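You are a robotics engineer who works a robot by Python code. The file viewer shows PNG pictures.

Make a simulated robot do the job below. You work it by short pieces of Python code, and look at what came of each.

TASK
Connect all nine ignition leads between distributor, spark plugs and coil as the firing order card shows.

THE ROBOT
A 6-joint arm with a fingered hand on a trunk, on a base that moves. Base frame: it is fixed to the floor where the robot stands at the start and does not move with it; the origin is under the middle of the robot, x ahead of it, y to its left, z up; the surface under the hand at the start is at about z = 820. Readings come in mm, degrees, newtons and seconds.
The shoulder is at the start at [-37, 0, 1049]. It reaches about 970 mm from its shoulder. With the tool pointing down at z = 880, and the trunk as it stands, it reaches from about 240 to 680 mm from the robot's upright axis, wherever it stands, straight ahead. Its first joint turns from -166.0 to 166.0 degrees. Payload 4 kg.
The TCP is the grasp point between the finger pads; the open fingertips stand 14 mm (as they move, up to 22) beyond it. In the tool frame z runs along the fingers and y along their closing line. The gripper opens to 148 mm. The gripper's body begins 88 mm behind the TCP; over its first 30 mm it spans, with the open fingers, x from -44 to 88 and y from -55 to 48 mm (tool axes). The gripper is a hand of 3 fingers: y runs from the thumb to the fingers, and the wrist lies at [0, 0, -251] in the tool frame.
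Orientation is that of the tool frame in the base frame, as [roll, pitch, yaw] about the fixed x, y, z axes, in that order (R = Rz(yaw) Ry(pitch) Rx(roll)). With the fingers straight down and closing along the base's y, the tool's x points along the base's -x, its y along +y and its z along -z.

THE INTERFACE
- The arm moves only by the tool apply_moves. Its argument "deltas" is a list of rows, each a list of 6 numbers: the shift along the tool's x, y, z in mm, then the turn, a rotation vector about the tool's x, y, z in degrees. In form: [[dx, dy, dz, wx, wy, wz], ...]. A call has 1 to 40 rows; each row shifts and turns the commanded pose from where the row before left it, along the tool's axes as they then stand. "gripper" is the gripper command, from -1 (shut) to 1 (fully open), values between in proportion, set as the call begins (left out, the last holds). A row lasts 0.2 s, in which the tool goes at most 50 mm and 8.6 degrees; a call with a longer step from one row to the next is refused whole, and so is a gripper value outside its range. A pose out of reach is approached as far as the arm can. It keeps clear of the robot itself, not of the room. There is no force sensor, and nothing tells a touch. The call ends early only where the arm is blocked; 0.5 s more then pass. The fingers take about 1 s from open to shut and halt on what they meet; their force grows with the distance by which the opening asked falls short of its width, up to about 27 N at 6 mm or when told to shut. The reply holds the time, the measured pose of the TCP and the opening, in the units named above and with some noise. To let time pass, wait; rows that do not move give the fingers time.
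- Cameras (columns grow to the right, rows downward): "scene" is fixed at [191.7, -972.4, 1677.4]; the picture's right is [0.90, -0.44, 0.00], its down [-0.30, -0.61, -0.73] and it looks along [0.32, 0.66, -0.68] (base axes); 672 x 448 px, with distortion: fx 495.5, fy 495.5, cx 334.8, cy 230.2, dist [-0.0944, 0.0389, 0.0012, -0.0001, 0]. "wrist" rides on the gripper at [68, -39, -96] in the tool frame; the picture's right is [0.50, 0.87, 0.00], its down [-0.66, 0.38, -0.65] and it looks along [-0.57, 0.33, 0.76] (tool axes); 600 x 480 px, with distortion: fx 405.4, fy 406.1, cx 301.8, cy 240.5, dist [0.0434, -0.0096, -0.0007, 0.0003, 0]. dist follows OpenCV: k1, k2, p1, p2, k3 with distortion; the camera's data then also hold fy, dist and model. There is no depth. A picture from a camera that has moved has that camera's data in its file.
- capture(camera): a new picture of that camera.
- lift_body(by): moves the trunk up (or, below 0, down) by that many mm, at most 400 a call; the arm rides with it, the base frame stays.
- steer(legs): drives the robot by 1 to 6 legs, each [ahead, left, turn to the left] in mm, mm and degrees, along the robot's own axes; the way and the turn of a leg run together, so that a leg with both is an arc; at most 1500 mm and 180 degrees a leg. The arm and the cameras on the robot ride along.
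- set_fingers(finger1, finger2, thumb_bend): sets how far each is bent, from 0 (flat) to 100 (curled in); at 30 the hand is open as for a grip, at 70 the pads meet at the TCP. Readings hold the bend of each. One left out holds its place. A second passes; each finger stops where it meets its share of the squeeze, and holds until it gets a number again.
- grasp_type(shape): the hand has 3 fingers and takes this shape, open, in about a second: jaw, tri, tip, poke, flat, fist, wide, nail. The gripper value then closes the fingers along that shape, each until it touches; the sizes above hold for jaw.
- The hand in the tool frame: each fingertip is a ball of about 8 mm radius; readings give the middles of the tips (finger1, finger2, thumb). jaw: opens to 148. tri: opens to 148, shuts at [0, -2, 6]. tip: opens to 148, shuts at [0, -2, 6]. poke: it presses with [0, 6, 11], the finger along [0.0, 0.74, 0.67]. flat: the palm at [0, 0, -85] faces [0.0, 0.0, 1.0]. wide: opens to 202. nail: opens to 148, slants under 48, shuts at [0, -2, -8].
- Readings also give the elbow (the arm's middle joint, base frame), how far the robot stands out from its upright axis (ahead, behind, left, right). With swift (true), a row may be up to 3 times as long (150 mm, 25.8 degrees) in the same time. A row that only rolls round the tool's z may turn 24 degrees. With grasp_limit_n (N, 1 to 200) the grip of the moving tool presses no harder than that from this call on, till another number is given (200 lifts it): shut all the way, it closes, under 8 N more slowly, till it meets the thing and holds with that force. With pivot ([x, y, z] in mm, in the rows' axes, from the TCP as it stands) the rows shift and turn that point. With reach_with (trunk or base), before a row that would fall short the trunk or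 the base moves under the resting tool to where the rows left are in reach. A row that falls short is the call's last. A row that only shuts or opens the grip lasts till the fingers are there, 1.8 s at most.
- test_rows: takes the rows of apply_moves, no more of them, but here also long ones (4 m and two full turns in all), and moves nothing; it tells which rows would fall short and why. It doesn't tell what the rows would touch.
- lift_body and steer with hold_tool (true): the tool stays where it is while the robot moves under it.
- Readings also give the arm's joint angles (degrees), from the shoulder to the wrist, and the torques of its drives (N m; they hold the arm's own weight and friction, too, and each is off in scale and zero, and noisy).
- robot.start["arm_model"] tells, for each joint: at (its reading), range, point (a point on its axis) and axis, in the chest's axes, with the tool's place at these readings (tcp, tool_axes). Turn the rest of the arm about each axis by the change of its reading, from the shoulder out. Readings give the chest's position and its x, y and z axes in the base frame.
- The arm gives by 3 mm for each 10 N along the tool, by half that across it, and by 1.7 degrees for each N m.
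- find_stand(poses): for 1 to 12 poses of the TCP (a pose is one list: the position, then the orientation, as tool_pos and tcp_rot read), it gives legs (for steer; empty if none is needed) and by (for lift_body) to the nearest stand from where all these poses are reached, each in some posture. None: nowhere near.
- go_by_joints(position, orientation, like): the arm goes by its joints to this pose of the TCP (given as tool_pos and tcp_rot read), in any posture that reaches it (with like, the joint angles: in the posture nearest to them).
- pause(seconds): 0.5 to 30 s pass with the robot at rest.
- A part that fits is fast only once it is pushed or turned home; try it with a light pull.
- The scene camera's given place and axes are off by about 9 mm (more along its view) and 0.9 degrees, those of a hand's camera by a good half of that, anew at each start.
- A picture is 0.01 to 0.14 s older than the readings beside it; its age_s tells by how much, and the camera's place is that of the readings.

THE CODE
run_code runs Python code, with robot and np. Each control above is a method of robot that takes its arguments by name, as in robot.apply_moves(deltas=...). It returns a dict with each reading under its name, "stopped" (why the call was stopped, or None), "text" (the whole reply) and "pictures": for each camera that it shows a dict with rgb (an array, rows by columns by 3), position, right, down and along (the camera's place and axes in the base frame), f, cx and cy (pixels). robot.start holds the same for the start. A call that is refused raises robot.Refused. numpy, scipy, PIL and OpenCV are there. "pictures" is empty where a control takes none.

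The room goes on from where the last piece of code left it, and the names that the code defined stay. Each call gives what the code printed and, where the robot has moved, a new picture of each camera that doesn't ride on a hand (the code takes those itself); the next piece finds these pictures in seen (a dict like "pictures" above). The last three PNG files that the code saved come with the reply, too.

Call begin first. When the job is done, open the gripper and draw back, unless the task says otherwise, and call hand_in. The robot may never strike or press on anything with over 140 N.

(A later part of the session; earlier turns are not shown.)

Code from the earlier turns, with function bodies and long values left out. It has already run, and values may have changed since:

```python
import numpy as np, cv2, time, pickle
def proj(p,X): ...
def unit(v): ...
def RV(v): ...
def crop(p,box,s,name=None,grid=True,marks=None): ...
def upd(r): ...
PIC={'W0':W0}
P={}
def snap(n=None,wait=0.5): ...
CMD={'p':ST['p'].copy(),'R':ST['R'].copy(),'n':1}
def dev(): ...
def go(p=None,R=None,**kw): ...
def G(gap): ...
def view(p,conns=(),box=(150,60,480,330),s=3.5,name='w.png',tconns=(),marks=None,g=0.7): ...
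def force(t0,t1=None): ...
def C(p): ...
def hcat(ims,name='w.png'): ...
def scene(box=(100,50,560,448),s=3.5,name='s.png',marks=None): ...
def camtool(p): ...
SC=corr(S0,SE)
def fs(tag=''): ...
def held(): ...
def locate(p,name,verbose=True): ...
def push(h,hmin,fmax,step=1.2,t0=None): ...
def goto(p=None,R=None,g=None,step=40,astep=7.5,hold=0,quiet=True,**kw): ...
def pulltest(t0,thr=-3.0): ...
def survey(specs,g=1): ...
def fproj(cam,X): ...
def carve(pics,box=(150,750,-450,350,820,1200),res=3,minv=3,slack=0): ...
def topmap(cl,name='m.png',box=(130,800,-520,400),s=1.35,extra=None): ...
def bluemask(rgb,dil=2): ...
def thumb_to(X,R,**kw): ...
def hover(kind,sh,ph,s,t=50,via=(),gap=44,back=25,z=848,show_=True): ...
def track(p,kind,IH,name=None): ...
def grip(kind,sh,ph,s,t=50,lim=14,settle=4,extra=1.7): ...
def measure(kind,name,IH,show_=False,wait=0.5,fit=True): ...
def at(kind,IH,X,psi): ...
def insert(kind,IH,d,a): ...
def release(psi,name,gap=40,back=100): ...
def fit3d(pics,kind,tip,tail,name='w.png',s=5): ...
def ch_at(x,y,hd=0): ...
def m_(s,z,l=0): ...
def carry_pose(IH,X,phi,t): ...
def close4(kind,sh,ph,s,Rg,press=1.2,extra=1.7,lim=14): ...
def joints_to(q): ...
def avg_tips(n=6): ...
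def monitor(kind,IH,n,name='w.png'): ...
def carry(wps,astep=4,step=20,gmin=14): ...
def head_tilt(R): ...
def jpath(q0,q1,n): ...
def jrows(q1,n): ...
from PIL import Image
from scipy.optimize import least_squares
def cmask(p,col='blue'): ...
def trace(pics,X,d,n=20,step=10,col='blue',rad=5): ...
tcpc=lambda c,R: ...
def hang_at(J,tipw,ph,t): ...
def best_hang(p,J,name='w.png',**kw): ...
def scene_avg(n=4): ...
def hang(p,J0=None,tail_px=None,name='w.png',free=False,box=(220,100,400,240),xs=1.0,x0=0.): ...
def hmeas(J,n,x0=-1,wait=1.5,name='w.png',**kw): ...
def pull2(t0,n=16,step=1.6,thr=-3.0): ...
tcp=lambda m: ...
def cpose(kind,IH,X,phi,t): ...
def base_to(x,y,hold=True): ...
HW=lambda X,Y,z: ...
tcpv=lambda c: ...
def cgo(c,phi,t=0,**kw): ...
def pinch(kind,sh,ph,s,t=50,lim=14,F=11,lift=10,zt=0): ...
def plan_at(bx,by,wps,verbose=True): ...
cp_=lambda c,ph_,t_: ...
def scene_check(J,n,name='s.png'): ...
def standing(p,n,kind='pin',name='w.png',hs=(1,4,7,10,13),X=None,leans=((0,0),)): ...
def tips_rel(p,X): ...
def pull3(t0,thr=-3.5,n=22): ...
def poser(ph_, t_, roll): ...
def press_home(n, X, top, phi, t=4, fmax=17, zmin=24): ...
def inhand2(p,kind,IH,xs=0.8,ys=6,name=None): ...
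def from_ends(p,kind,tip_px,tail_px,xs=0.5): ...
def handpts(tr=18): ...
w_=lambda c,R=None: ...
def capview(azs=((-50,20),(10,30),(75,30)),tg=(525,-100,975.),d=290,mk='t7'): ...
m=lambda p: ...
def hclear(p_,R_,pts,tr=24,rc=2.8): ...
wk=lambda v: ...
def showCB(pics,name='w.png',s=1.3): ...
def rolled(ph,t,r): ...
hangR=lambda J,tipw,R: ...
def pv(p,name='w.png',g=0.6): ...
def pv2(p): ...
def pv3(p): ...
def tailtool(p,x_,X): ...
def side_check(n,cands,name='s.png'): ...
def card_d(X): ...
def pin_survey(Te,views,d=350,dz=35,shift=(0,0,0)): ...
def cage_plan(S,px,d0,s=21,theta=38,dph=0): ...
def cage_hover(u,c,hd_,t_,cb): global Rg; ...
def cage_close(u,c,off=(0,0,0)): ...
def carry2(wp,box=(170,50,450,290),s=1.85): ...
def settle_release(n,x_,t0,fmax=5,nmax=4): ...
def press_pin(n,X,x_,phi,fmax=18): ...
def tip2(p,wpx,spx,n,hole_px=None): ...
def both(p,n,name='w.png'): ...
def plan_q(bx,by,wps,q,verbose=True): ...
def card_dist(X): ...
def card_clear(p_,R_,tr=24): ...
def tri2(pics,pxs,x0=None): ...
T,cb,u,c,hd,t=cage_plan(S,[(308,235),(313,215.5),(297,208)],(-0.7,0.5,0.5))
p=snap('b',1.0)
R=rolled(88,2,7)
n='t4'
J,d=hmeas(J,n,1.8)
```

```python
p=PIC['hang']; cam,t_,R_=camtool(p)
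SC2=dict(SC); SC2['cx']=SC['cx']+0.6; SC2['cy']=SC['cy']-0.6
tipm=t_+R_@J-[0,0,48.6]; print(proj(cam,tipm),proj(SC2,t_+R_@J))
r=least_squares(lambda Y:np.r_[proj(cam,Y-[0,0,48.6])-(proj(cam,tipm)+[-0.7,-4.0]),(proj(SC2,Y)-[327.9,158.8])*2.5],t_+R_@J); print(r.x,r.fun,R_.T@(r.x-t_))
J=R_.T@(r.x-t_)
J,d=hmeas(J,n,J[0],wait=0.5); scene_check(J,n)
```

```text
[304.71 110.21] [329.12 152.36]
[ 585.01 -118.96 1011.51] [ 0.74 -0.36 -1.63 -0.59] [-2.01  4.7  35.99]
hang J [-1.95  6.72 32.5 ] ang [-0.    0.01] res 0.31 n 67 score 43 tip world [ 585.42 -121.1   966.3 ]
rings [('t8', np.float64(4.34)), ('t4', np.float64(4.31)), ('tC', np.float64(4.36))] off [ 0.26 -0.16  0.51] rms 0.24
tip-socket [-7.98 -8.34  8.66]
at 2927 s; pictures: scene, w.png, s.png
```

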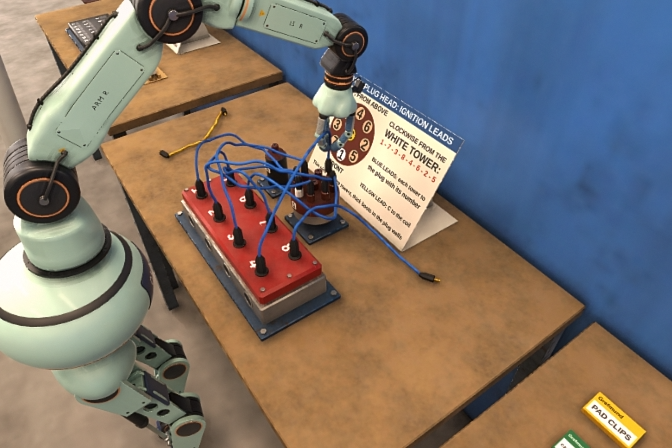

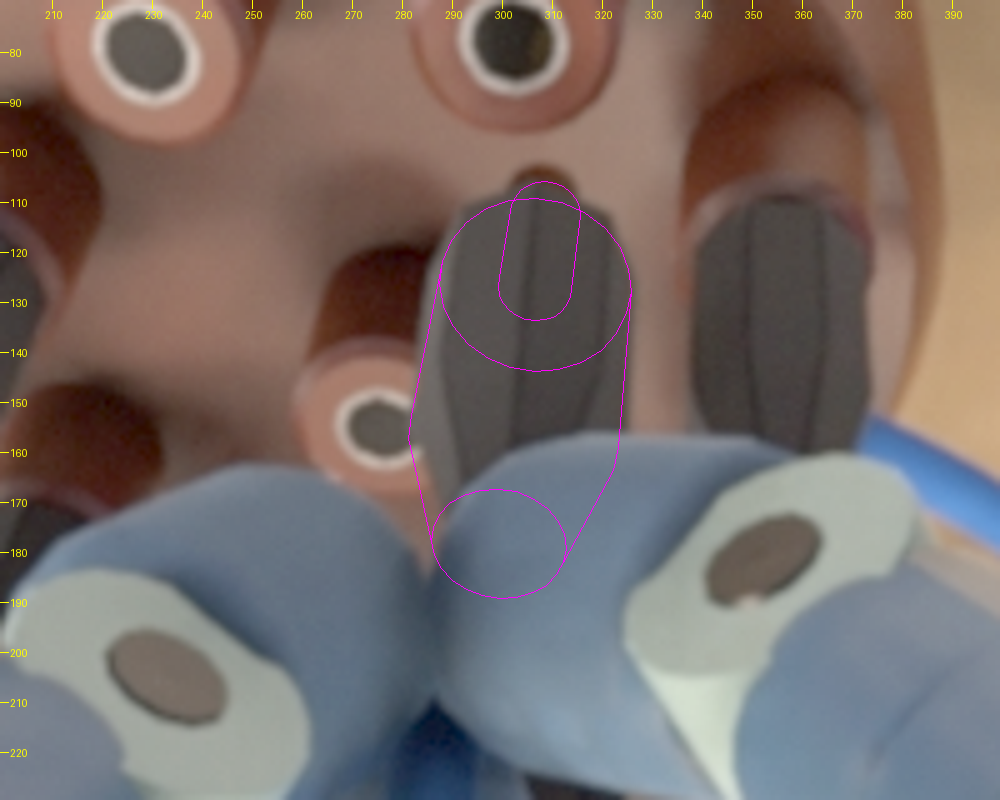

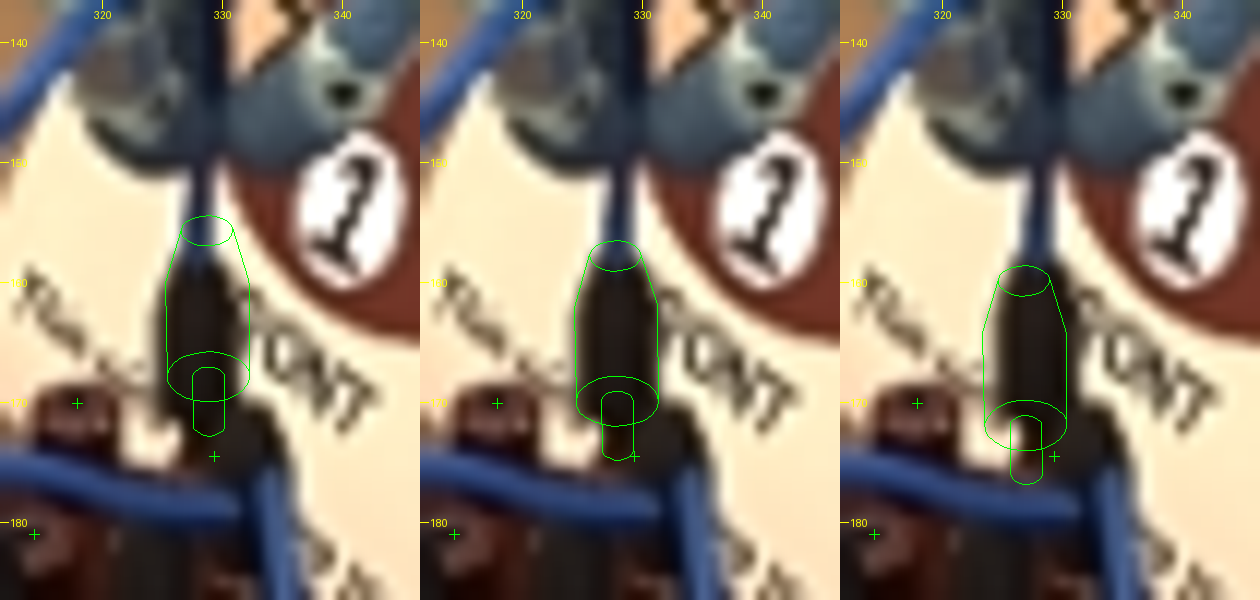

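```python
goto(CMD['p']+[0,0,4],step=3); goto(CMD['p']+[8,7.3,0],step=2)
upd(robot.pause(seconds=3))
ps_=[snap('hang',0.5) for k in range(3)]
c0=proj(C(ps_[0]),P[n]); box=(round(c0[0])-32,round(c0[1])-24,round(c0[0])+32,round(c0[1])+62)
hcat([view(x,box=box,s=8,name=None,g=0.6,marks=[tuple(proj(C(x),locate(x,n,False)))]) for x in ps_],'w.png')
J=np.array([-2,5.5,34.]); scene_check(J,n)
```

```text
at 2934 s; pictures: scene, w.png, s.png
```

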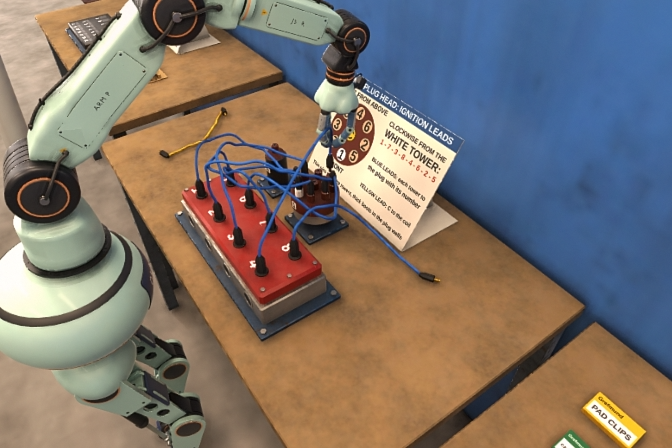

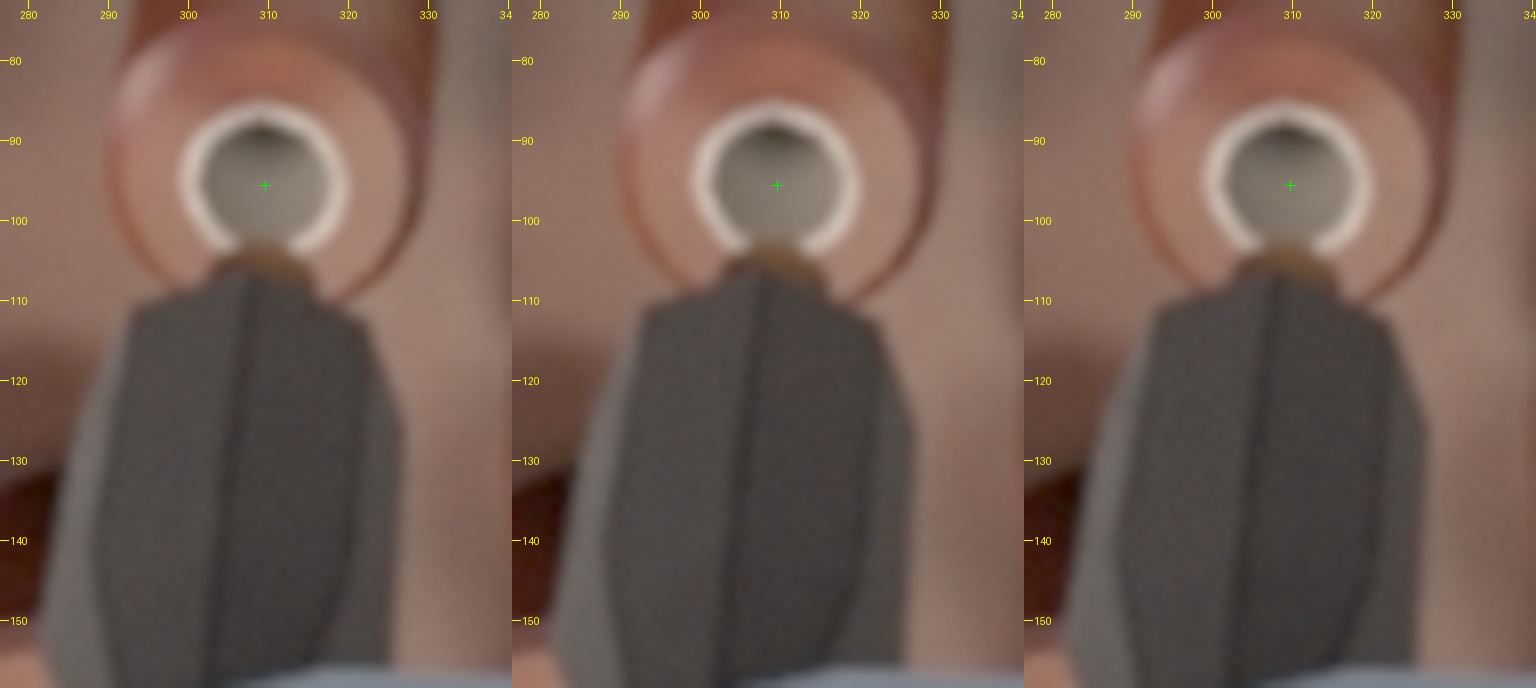

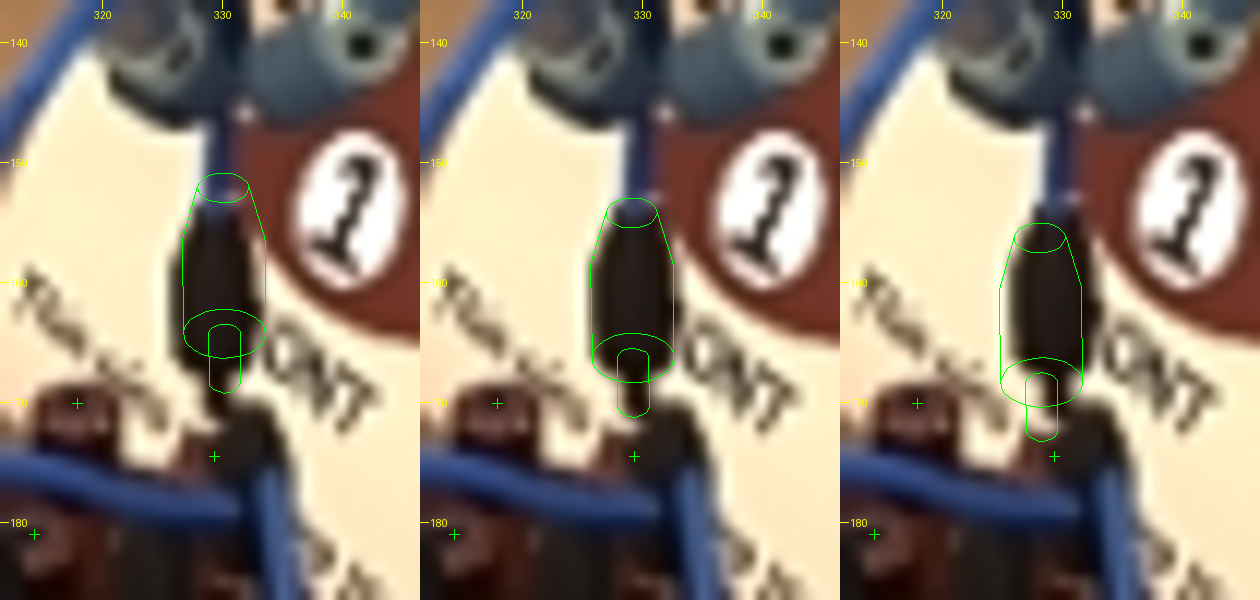

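```python
p=PIC['hang']; cam,t_,R_=camtool(p)
spx=proj(SC2,t_+R_@J-[0,0,48.6]); print(spx)
J2,d=tip2(p,np.array([309.0,108.2]),spx+[0.1,0],n,hole_px=proj(SC2,P[n]))
goto(CMD['p']+d+[0,0,4],step=2); upd(robot.pause(seconds=1.5))
h,t0=push(4,-11,3.5)
p=snap('a',0.6); x_,X=standing(p,n,hs=(4,7,10,13)); side_check(n,[x_])
```

```text
[329.3  170.77]
tip-socket [ 0.22 -0.36 11.6 ] res [-0.1  0.1  0.3  0.1] J [-0.97  6.18 33.03]
1.4:(0,0,0.6) 0.2:(0,0,0.2) -1.0:(0,0,0.9) -2.2:(0,-0,0.7) -3.4:(-0,-0,0.9) -4.6:(-0,1,1.0) -5.8:(0,-0,2.8) -7.0:(-0,0,2.4) -8.2:(-0,-0,1.9) -9.4:(-0,0,2.4) -10.6:(0,-0,1.4) -11.8:(-0,0,1.6)
standing: shoulder 8.6 above, lean (x,y) 0.3 -3.9 deg score 66 | others [(66, 8.6, 0.0, -4.0), (61, 9.0, 0.0, -4.0), (49, 12.3, 3.0, -3.0)]
at 2944 s; pictures: scene, w.png, s.png
```

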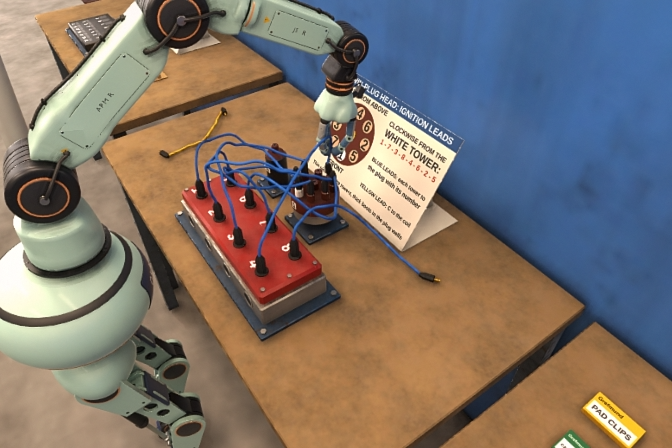

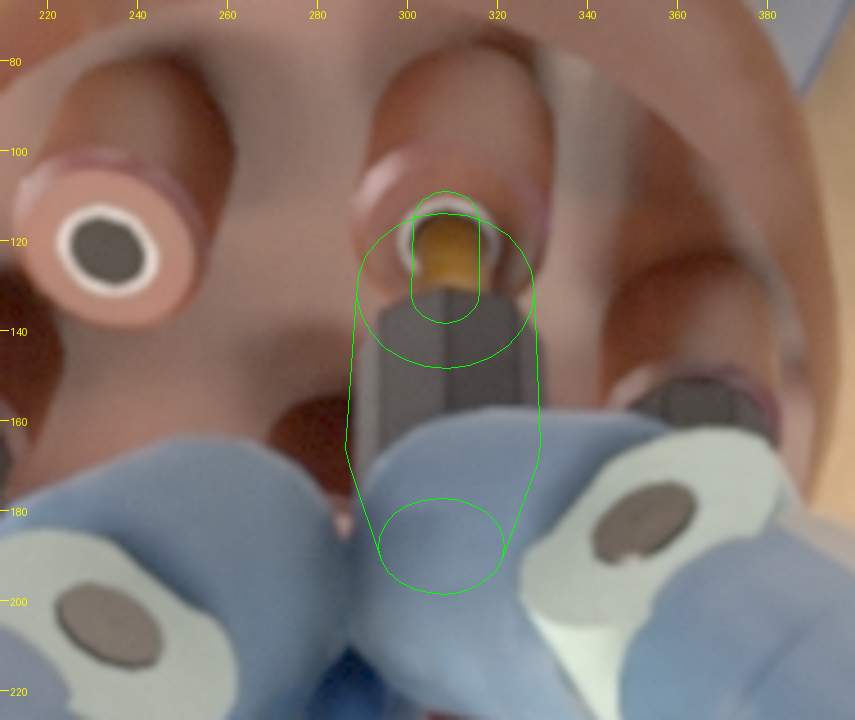

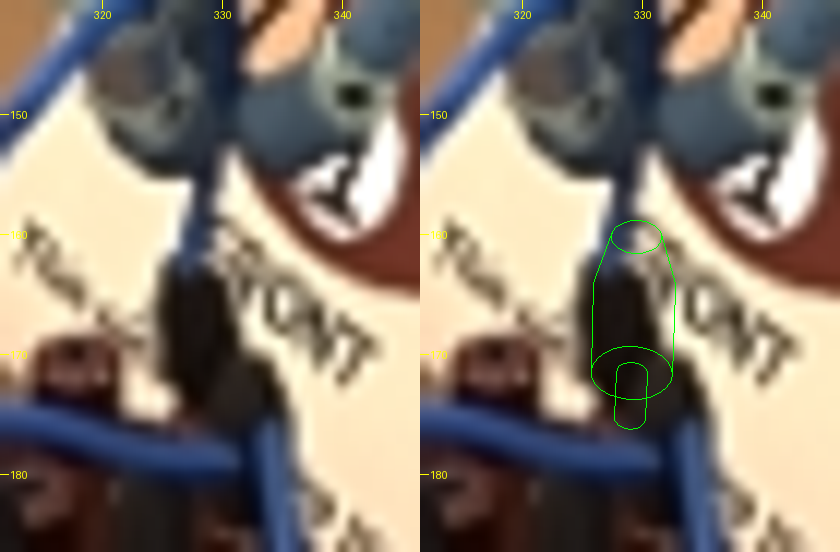

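```python
x_,X=standing(p,n,hs=(7,10),leans=((-8,-8),(-12,-12),(-16,-14))); side_check(n,[x_,np.array([9,-12,-10]),np.array([10,-15,-13])])
```

```text
standing: shoulder 8.6 above, lean (x,y) 0.2 -4.0 deg score 66 | others [(66, 8.6, 0.0, -4.0), (66, 8.5, 0.0, -4.0), (51, 12.3, 2.0, -3.0), (50, 12.2, 3.0, -3.0)]
at 2944 s; pictures: w.png, s.png
```

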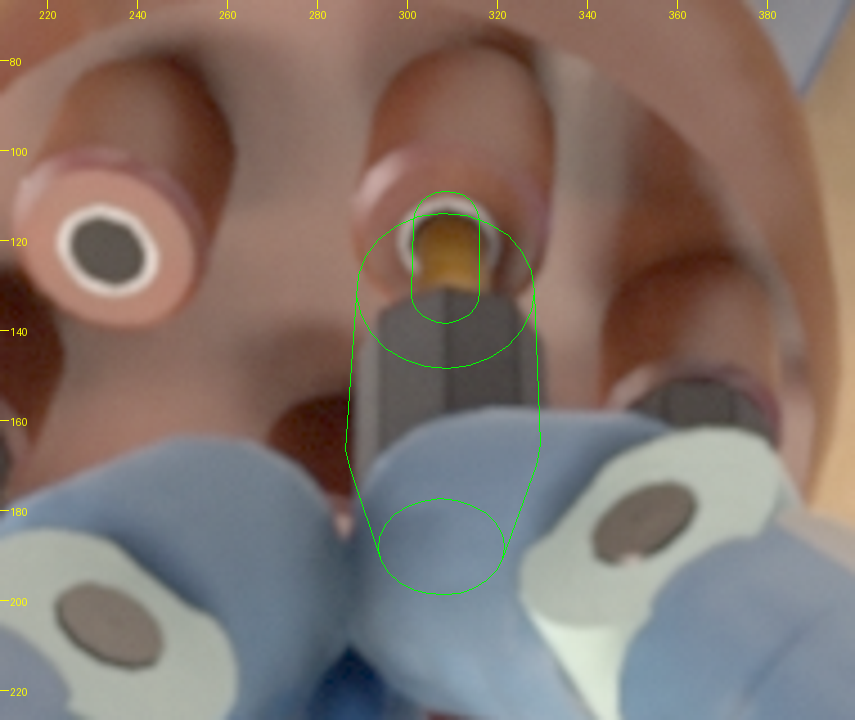

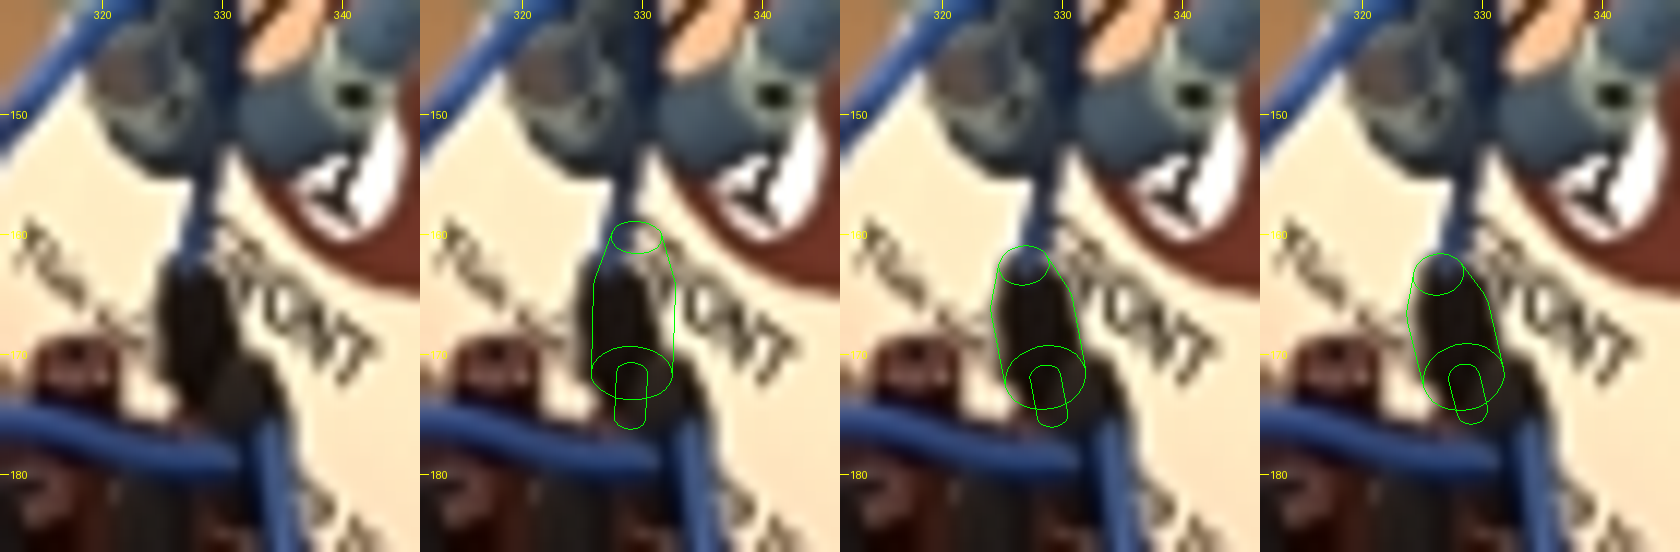

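```python
Jw=CMD['p']+CMD['R']@J2; print(Jw-X, dev()[0])
R=rolled(88,12,0)
tgt=X+[1.5,1.5,43.0]-dev()[0]*[1,1,0]
goto(tgt-R@J2,R,step=1.5,astep=1.2)
p=snap('a',0.8); print(force(t0)); x_,X=standing(p,n,hs=(5,8,11)); side_check(n,[x_,np.array([8,0,0])])
```

```text
[ 2.78  1.58 38.39] [-3.34 -0.31 -1.32]
[-0.79 -0.74  3.1 ]
standing: shoulder 13.9 above, lean (x,y) -0.2 0.9 deg score 18 | others [(18, 13.7, 0.0, 1.0), (17, 12.5, 0.0, 0.0)]
at 2947 s; pictures: scene, w.png, s.png
```

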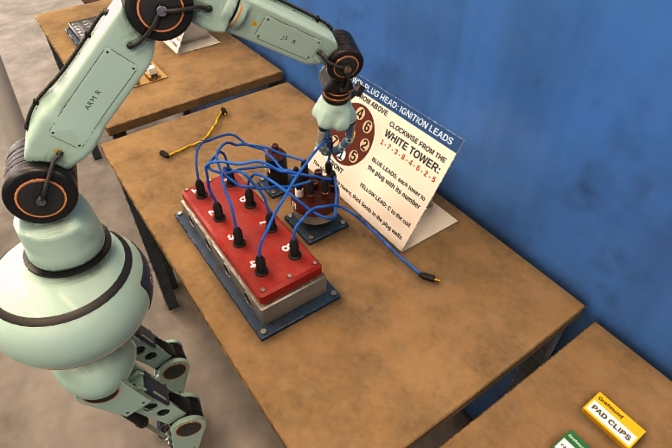

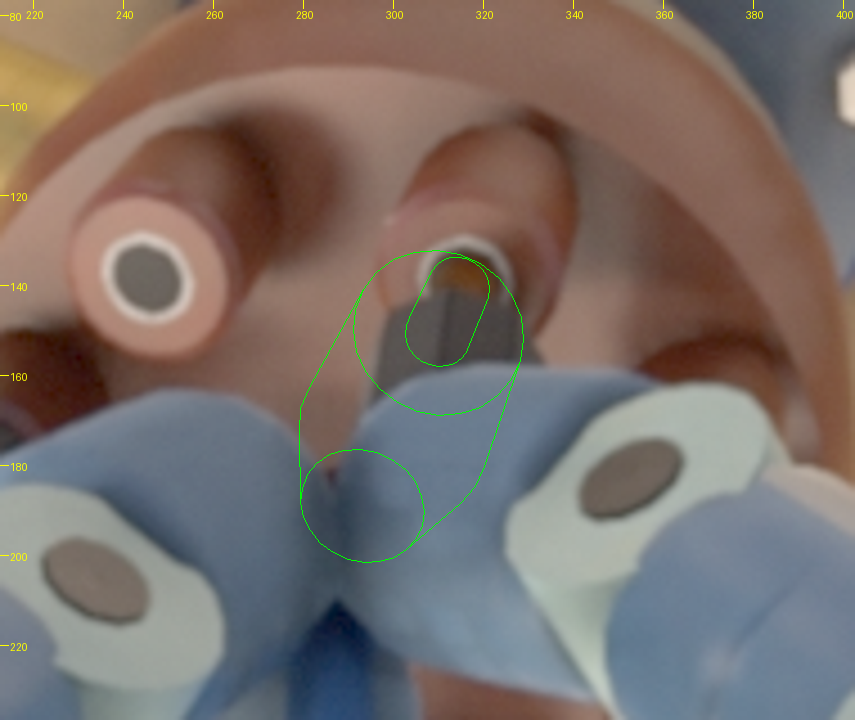

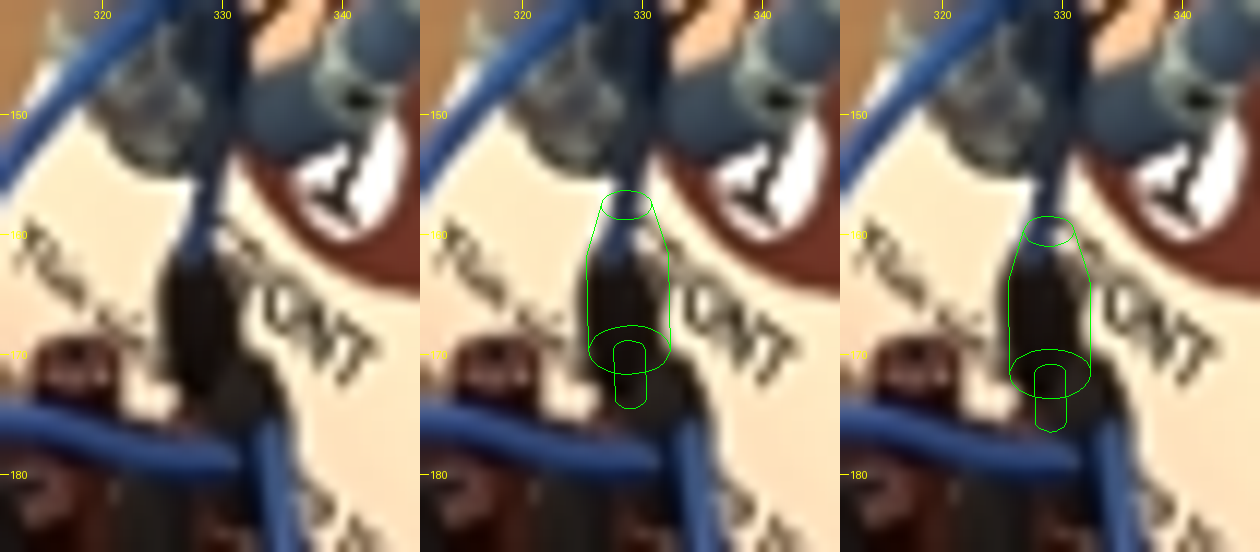

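```python
ims=[];ims2=[]
for k in range(2):
    goto(CMD['p']+[3.2,3.6,0.3],step=1.5); p=snap('a',0.6); print(force(t0).round(1))
    side_check(n,[np.array([8,0,0])]); ims.append(Image.open('s.png').copy().crop((420,0,840,552)))
    c0=proj(C(p),P[n]); ims2.append(view(p,box=(round(c0[0])-50,round(c0[1])-35,round(c0[0])+40,round(c0[1])+55),s=6,name=None,g=0.6))
hcat(ims+ims2,'s.png')
```

```text
[-0.5 -0.4  3. ]
[-0.4 -0.1  2.7]
at 2950 s; pictures: scene, s.png
```

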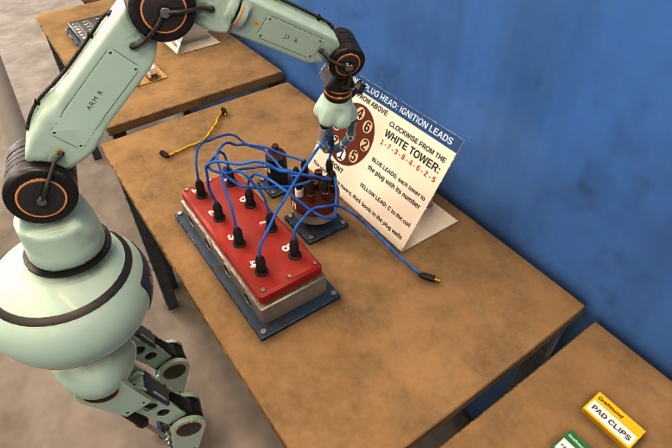

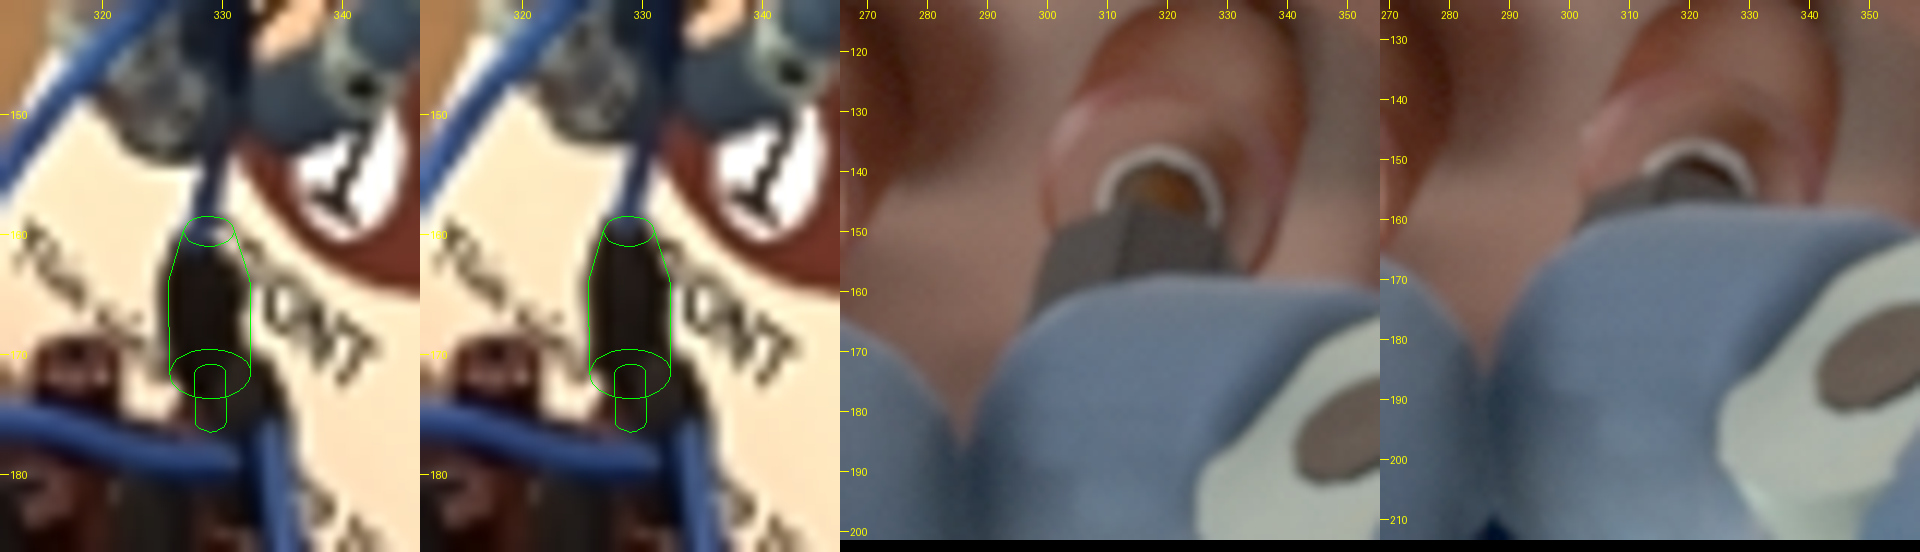

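```python
print('cage-socket',CMD['p']+dev()[0]+CMD['R']@np.array([0,0,6.])-X)
ims=[];ims2=[]
for k in range(2):
    goto(CMD['p']+[1.8,1.8,-1.8],step=1.5); p=snap('a',0.6); print(force(t0).round(1))
    side_check(n,[np.array([7,0,0])]); ims.append(Image.open('s.png').copy().crop((420,0,840,552)))
    c0=proj(C(p),P[n]); ims2.append(view(p,[('pin',X+[0,0,7],np.array([0,0,-1.]))],box=(round(c0[0])-50,round(c0[1])-35,round(c0[0])+40,round(c0[1])+55),s=6,name=None,g=0.6))
hcat(ims+ims2,'s.png')
```

```text
cage-socket [10.84  9.14 70.4 ]
[-0.7 -0.6  3.1]
[-0.8 -0.7  3.7]
at 2953 s; pictures: scene, s.png
```

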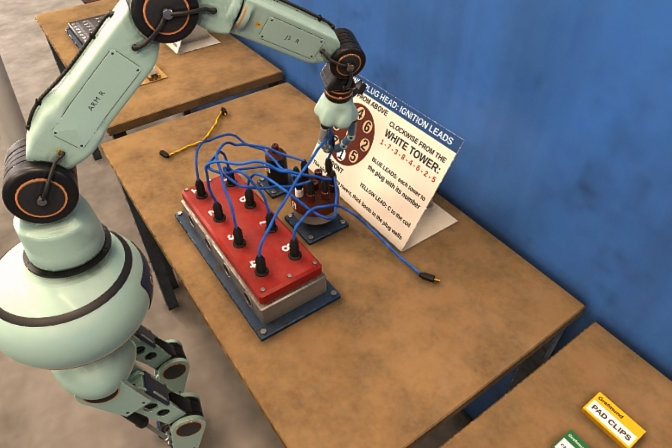

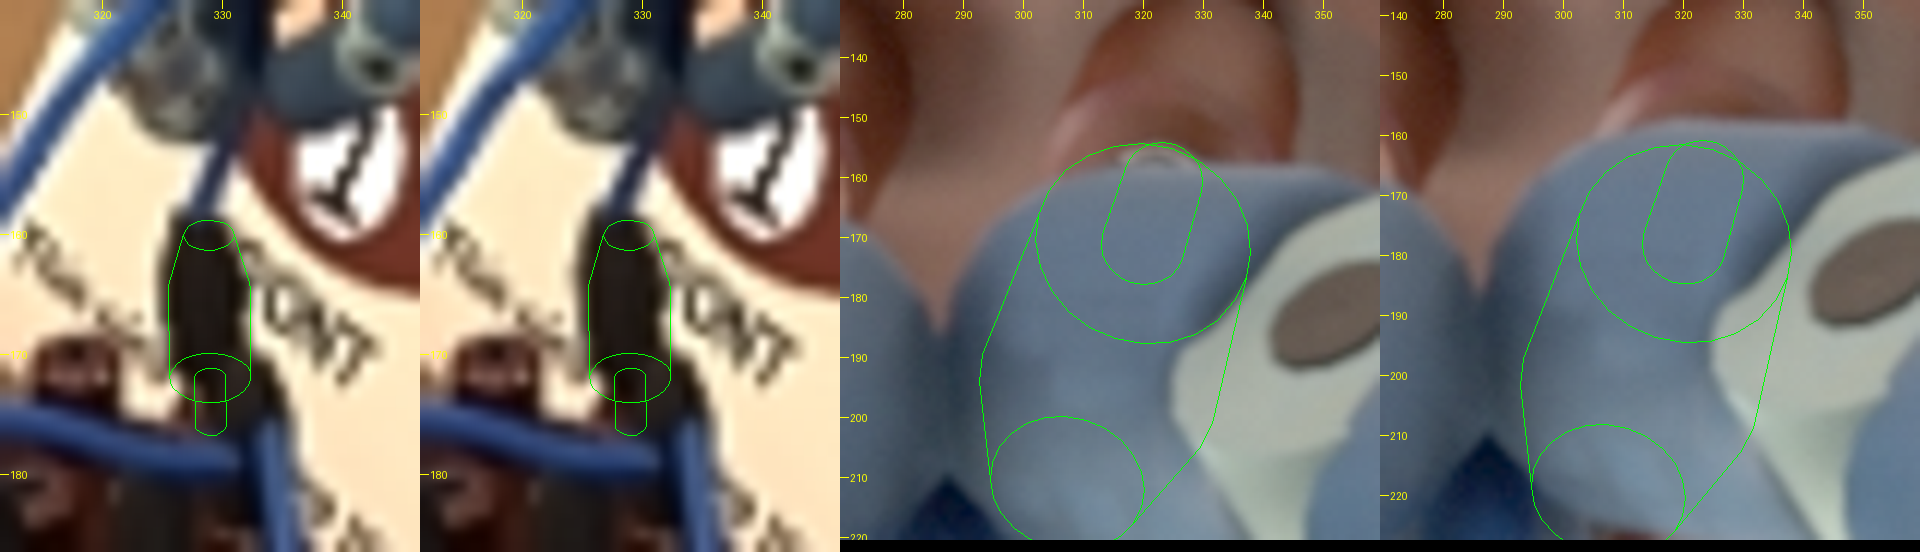

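```python
goto(CMD['p']+[-3,-3,6],step=2); goto(CMD['p']+[0,0,28],step=4)
cg=CMD['p']+CMD['R']@np.array([0,0,6.])
go(*cp_(cg+[-8,-8,4],55,16),step=3,astep=2)
p=snap('b',2.0); fs(); view(p,box=(160,40,440,320),s=3,name='w.png')
s=scene((250,90,380,220),7,'s.png')
```

```text
0.1 [68.0, 70.0, 70.0] [[9.1, 4.0, 6.9], [-7.4, 1.0, 6.4], [0.6, -7.1, 7.3]]
at 2962 s; pictures: scene, w.png, s.png
```

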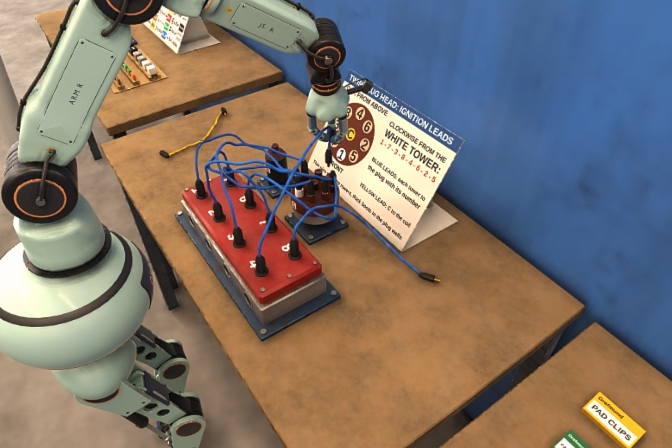

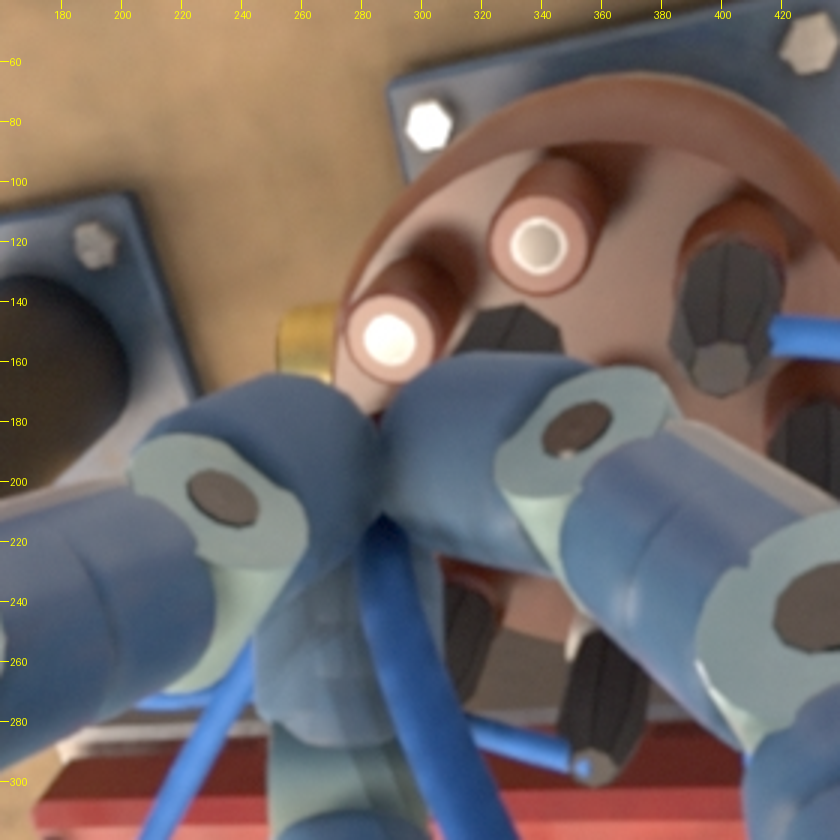

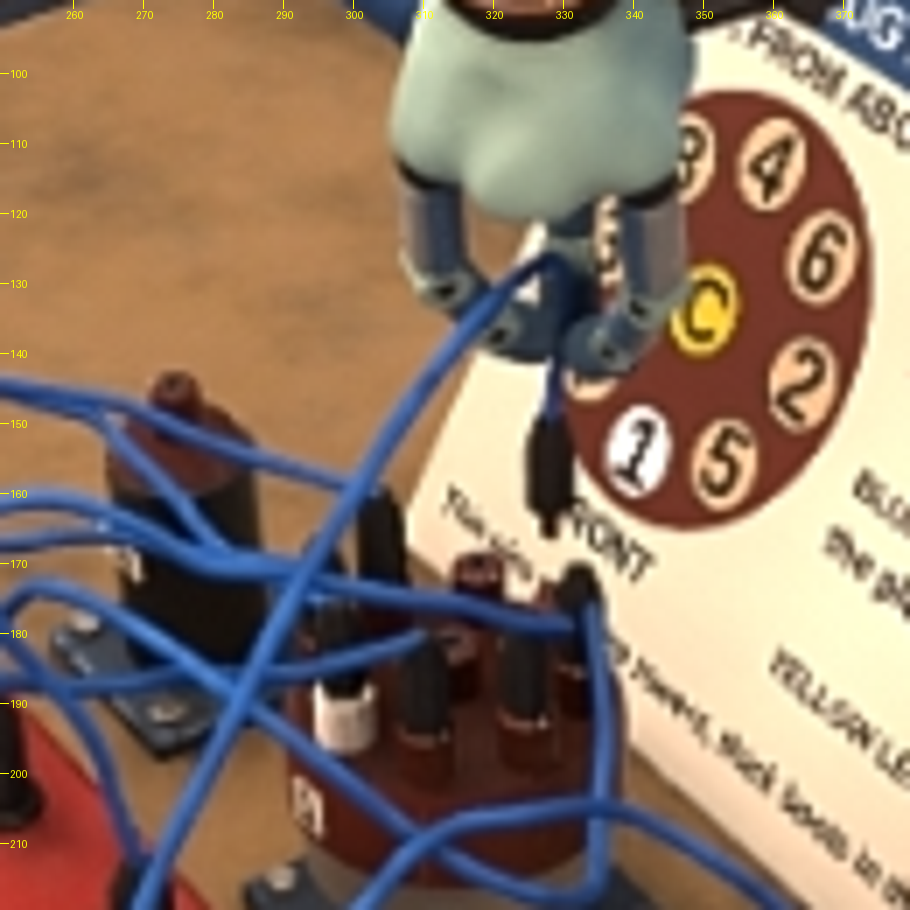

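```python
J=np.array([0,8,32.]); R=rolled(55,0,8)
go(*hangR(J,P[n]+[0,0,16],R),step=3,astep=2); upd(robot.pause(seconds=2.5))
p=snap('hang',0.5); both(p,n); scene_check(J,n)
```

```text
at 2968 s; pictures: scene, w.png, s.png
```

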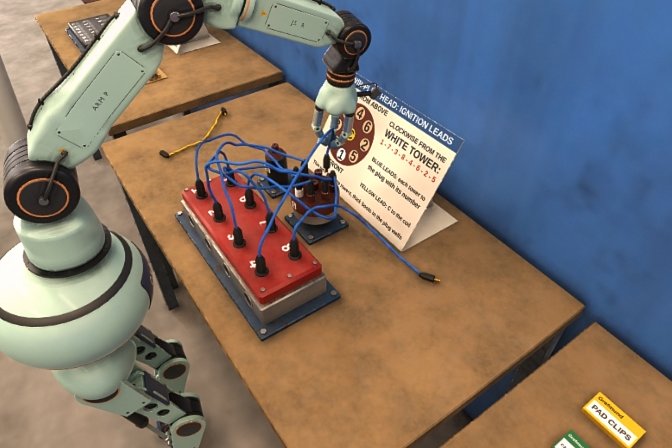

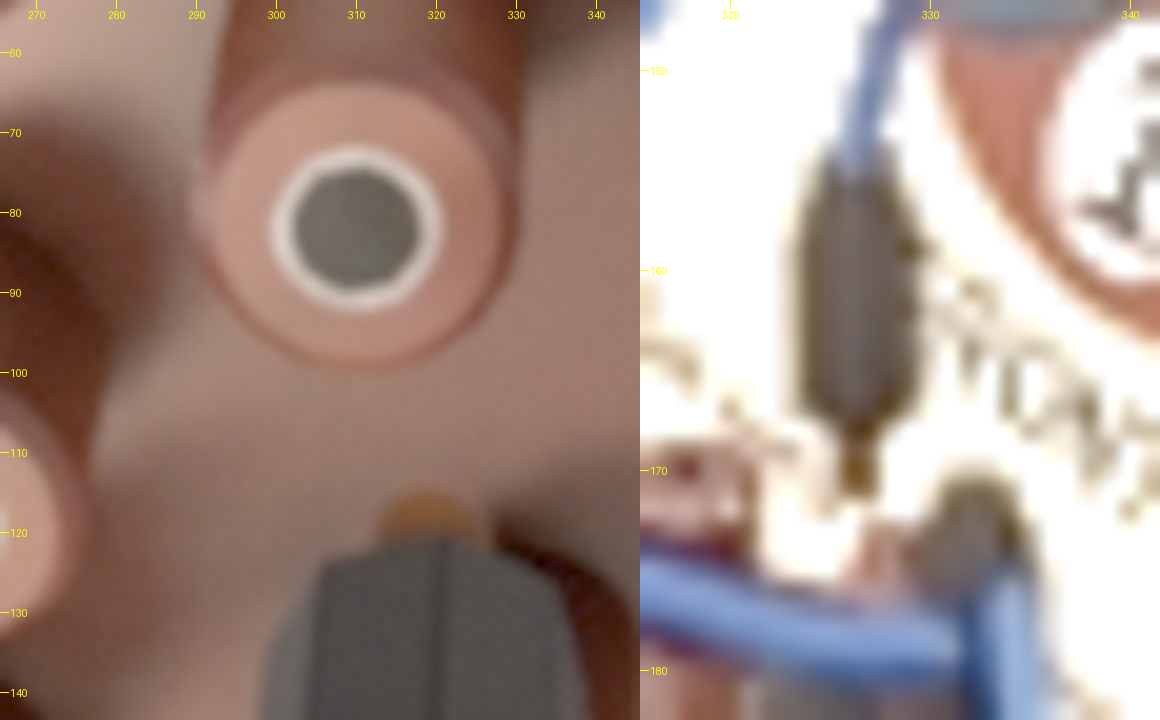

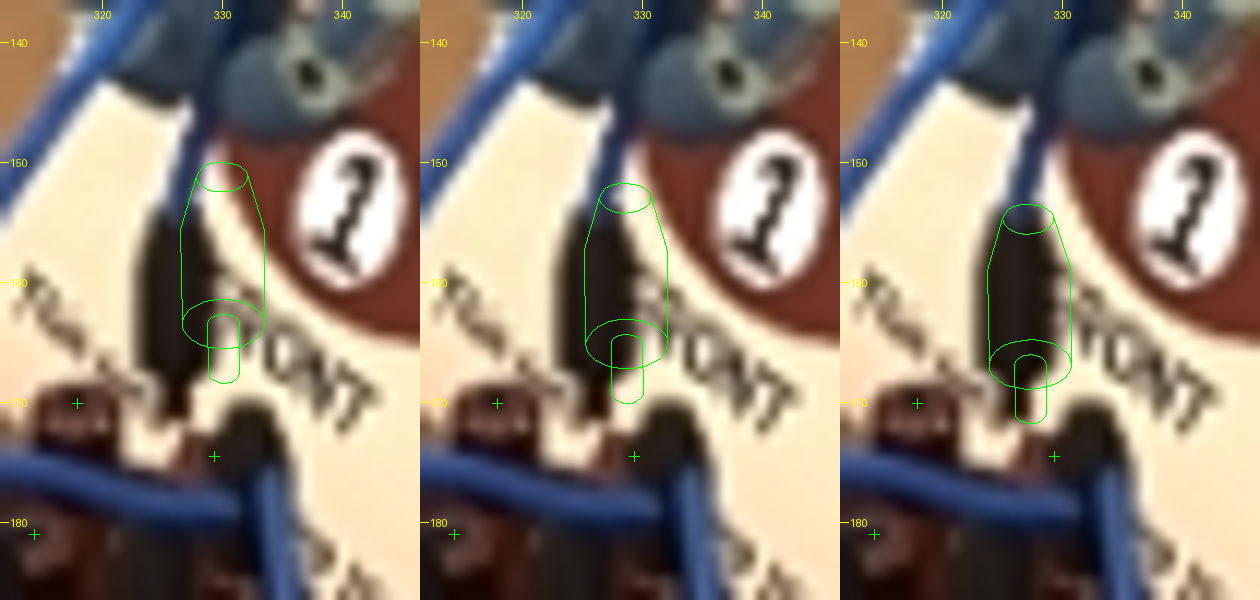

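```python
J,d=tip2(p,np.array([319.6,120.3]),np.array([326.2,171.0]),n,hole_px=proj(SC2,P[n]))
sv=unit(CMD['R']@(J-[0,0,6.])); print('stub',np.linalg.norm(J-[0,0,6.]),sv)
Rv=RV(np.degrees(np.cross(sv,[0,0,-1.]))*1.1)@CMD['R']; print(Rv[:,2])
pts=[P[k]+[0,0,z] for k in ('t1','t2','t3','t5','t6','t7') for z in (20,33)]
print('clear',hclear(*hangR(J,P[n]+[0,0,-6],Rv),pts,tr=9))
goto(CMD['p']+d+[0,0,8],step=2); upd(robot.pause(seconds=2.5))
p=snap('hang',0.5); both(p,n)
```

```text
tip-socket [-9.73 -4.31 16.58] res [-0.2  0.3  0.6  0.4] J [-3.37 14.42 30.93]
stub 28.992579196305552 [-0.48 -0.27 -0.84]
[ 0.38  0.36 -0.85]
clear 33.234846956891836
at 2972 s; pictures: scene, w.png
```

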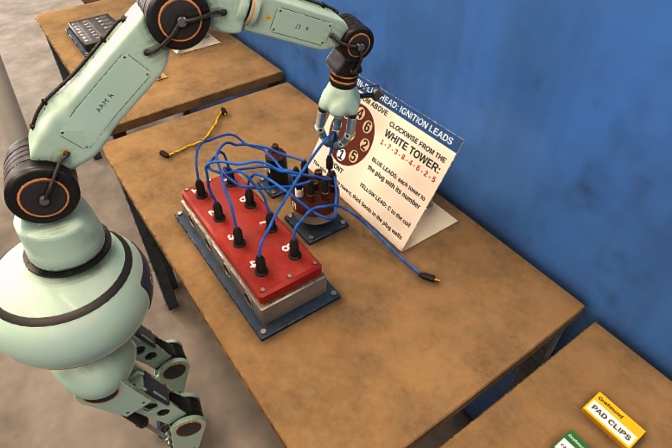

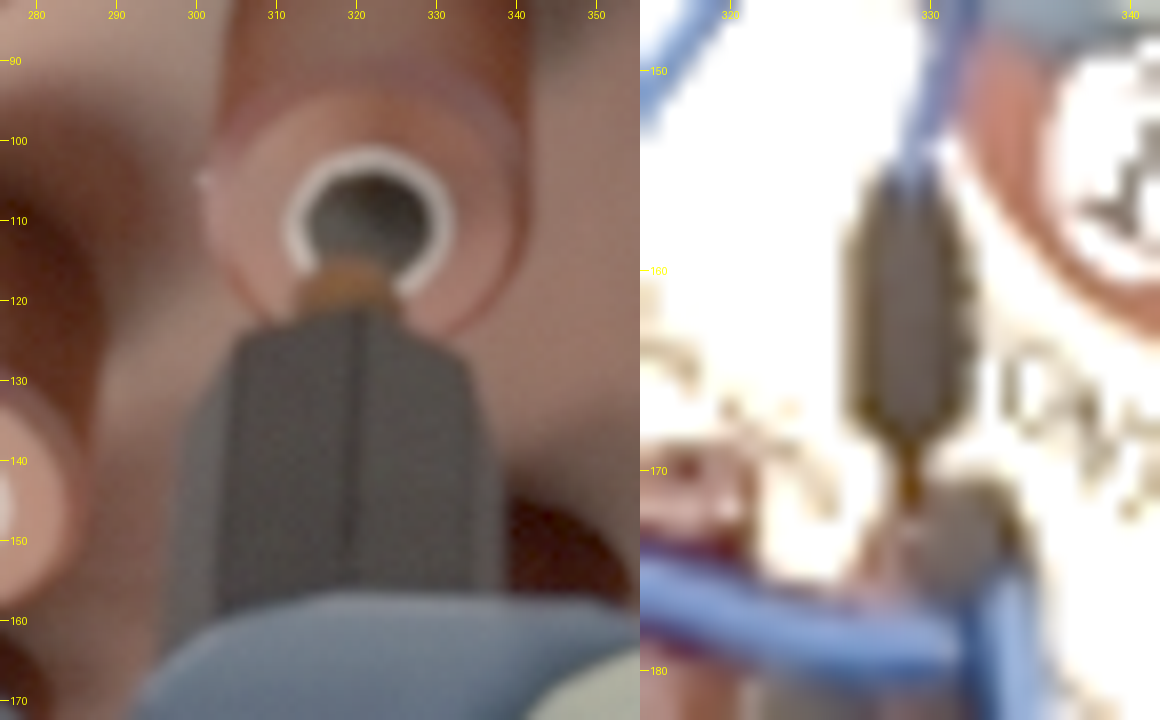

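```python
cg=CMD['p']+CMD['R']@np.array([0,0,6.])
go(*cp_(cg+[-8,-6,22],52,14),step=3,astep=2)
ims=[];ims2=[]
def peek():
    p=snap('b',0.8); fs(); ims.append(view(p,box=(200,70,400,310),s=2.3,name=None)); ims2.append(crop(robot.capture(camera='scene')['pictures']['scene'],(305,110,351,180),8,None))
peek()
goto(g=-1,hold=4,grasp_limit_n=2); peek()
goto(g=G(4.5),hold=4,grasp_limit_n=10); peek()
hcat(ims,'w.png'); hcat(ims2,'s.png')
```

```text
0.1 [68.0, 70.0, 70.0] [[9.1, 4.0, 6.9], [-7.4, 1.0, 6.4], [0.6, -7.1, 7.3]]
 0.1 [68.0, 69.0, 70.0] [[8.8, 5.8, 7.0], [-8.4, 2.5, 6.7], [0.6, -7.1, 7.3]]
 4.6 [69.0, 68.0, 69.0] [[9.3, 5.7, 6.1], [-10.9, 5.0, 5.8], [-0.4, -10.1, 6.2]]
at 2980 s; pictures: scene, w.png, s.png
```

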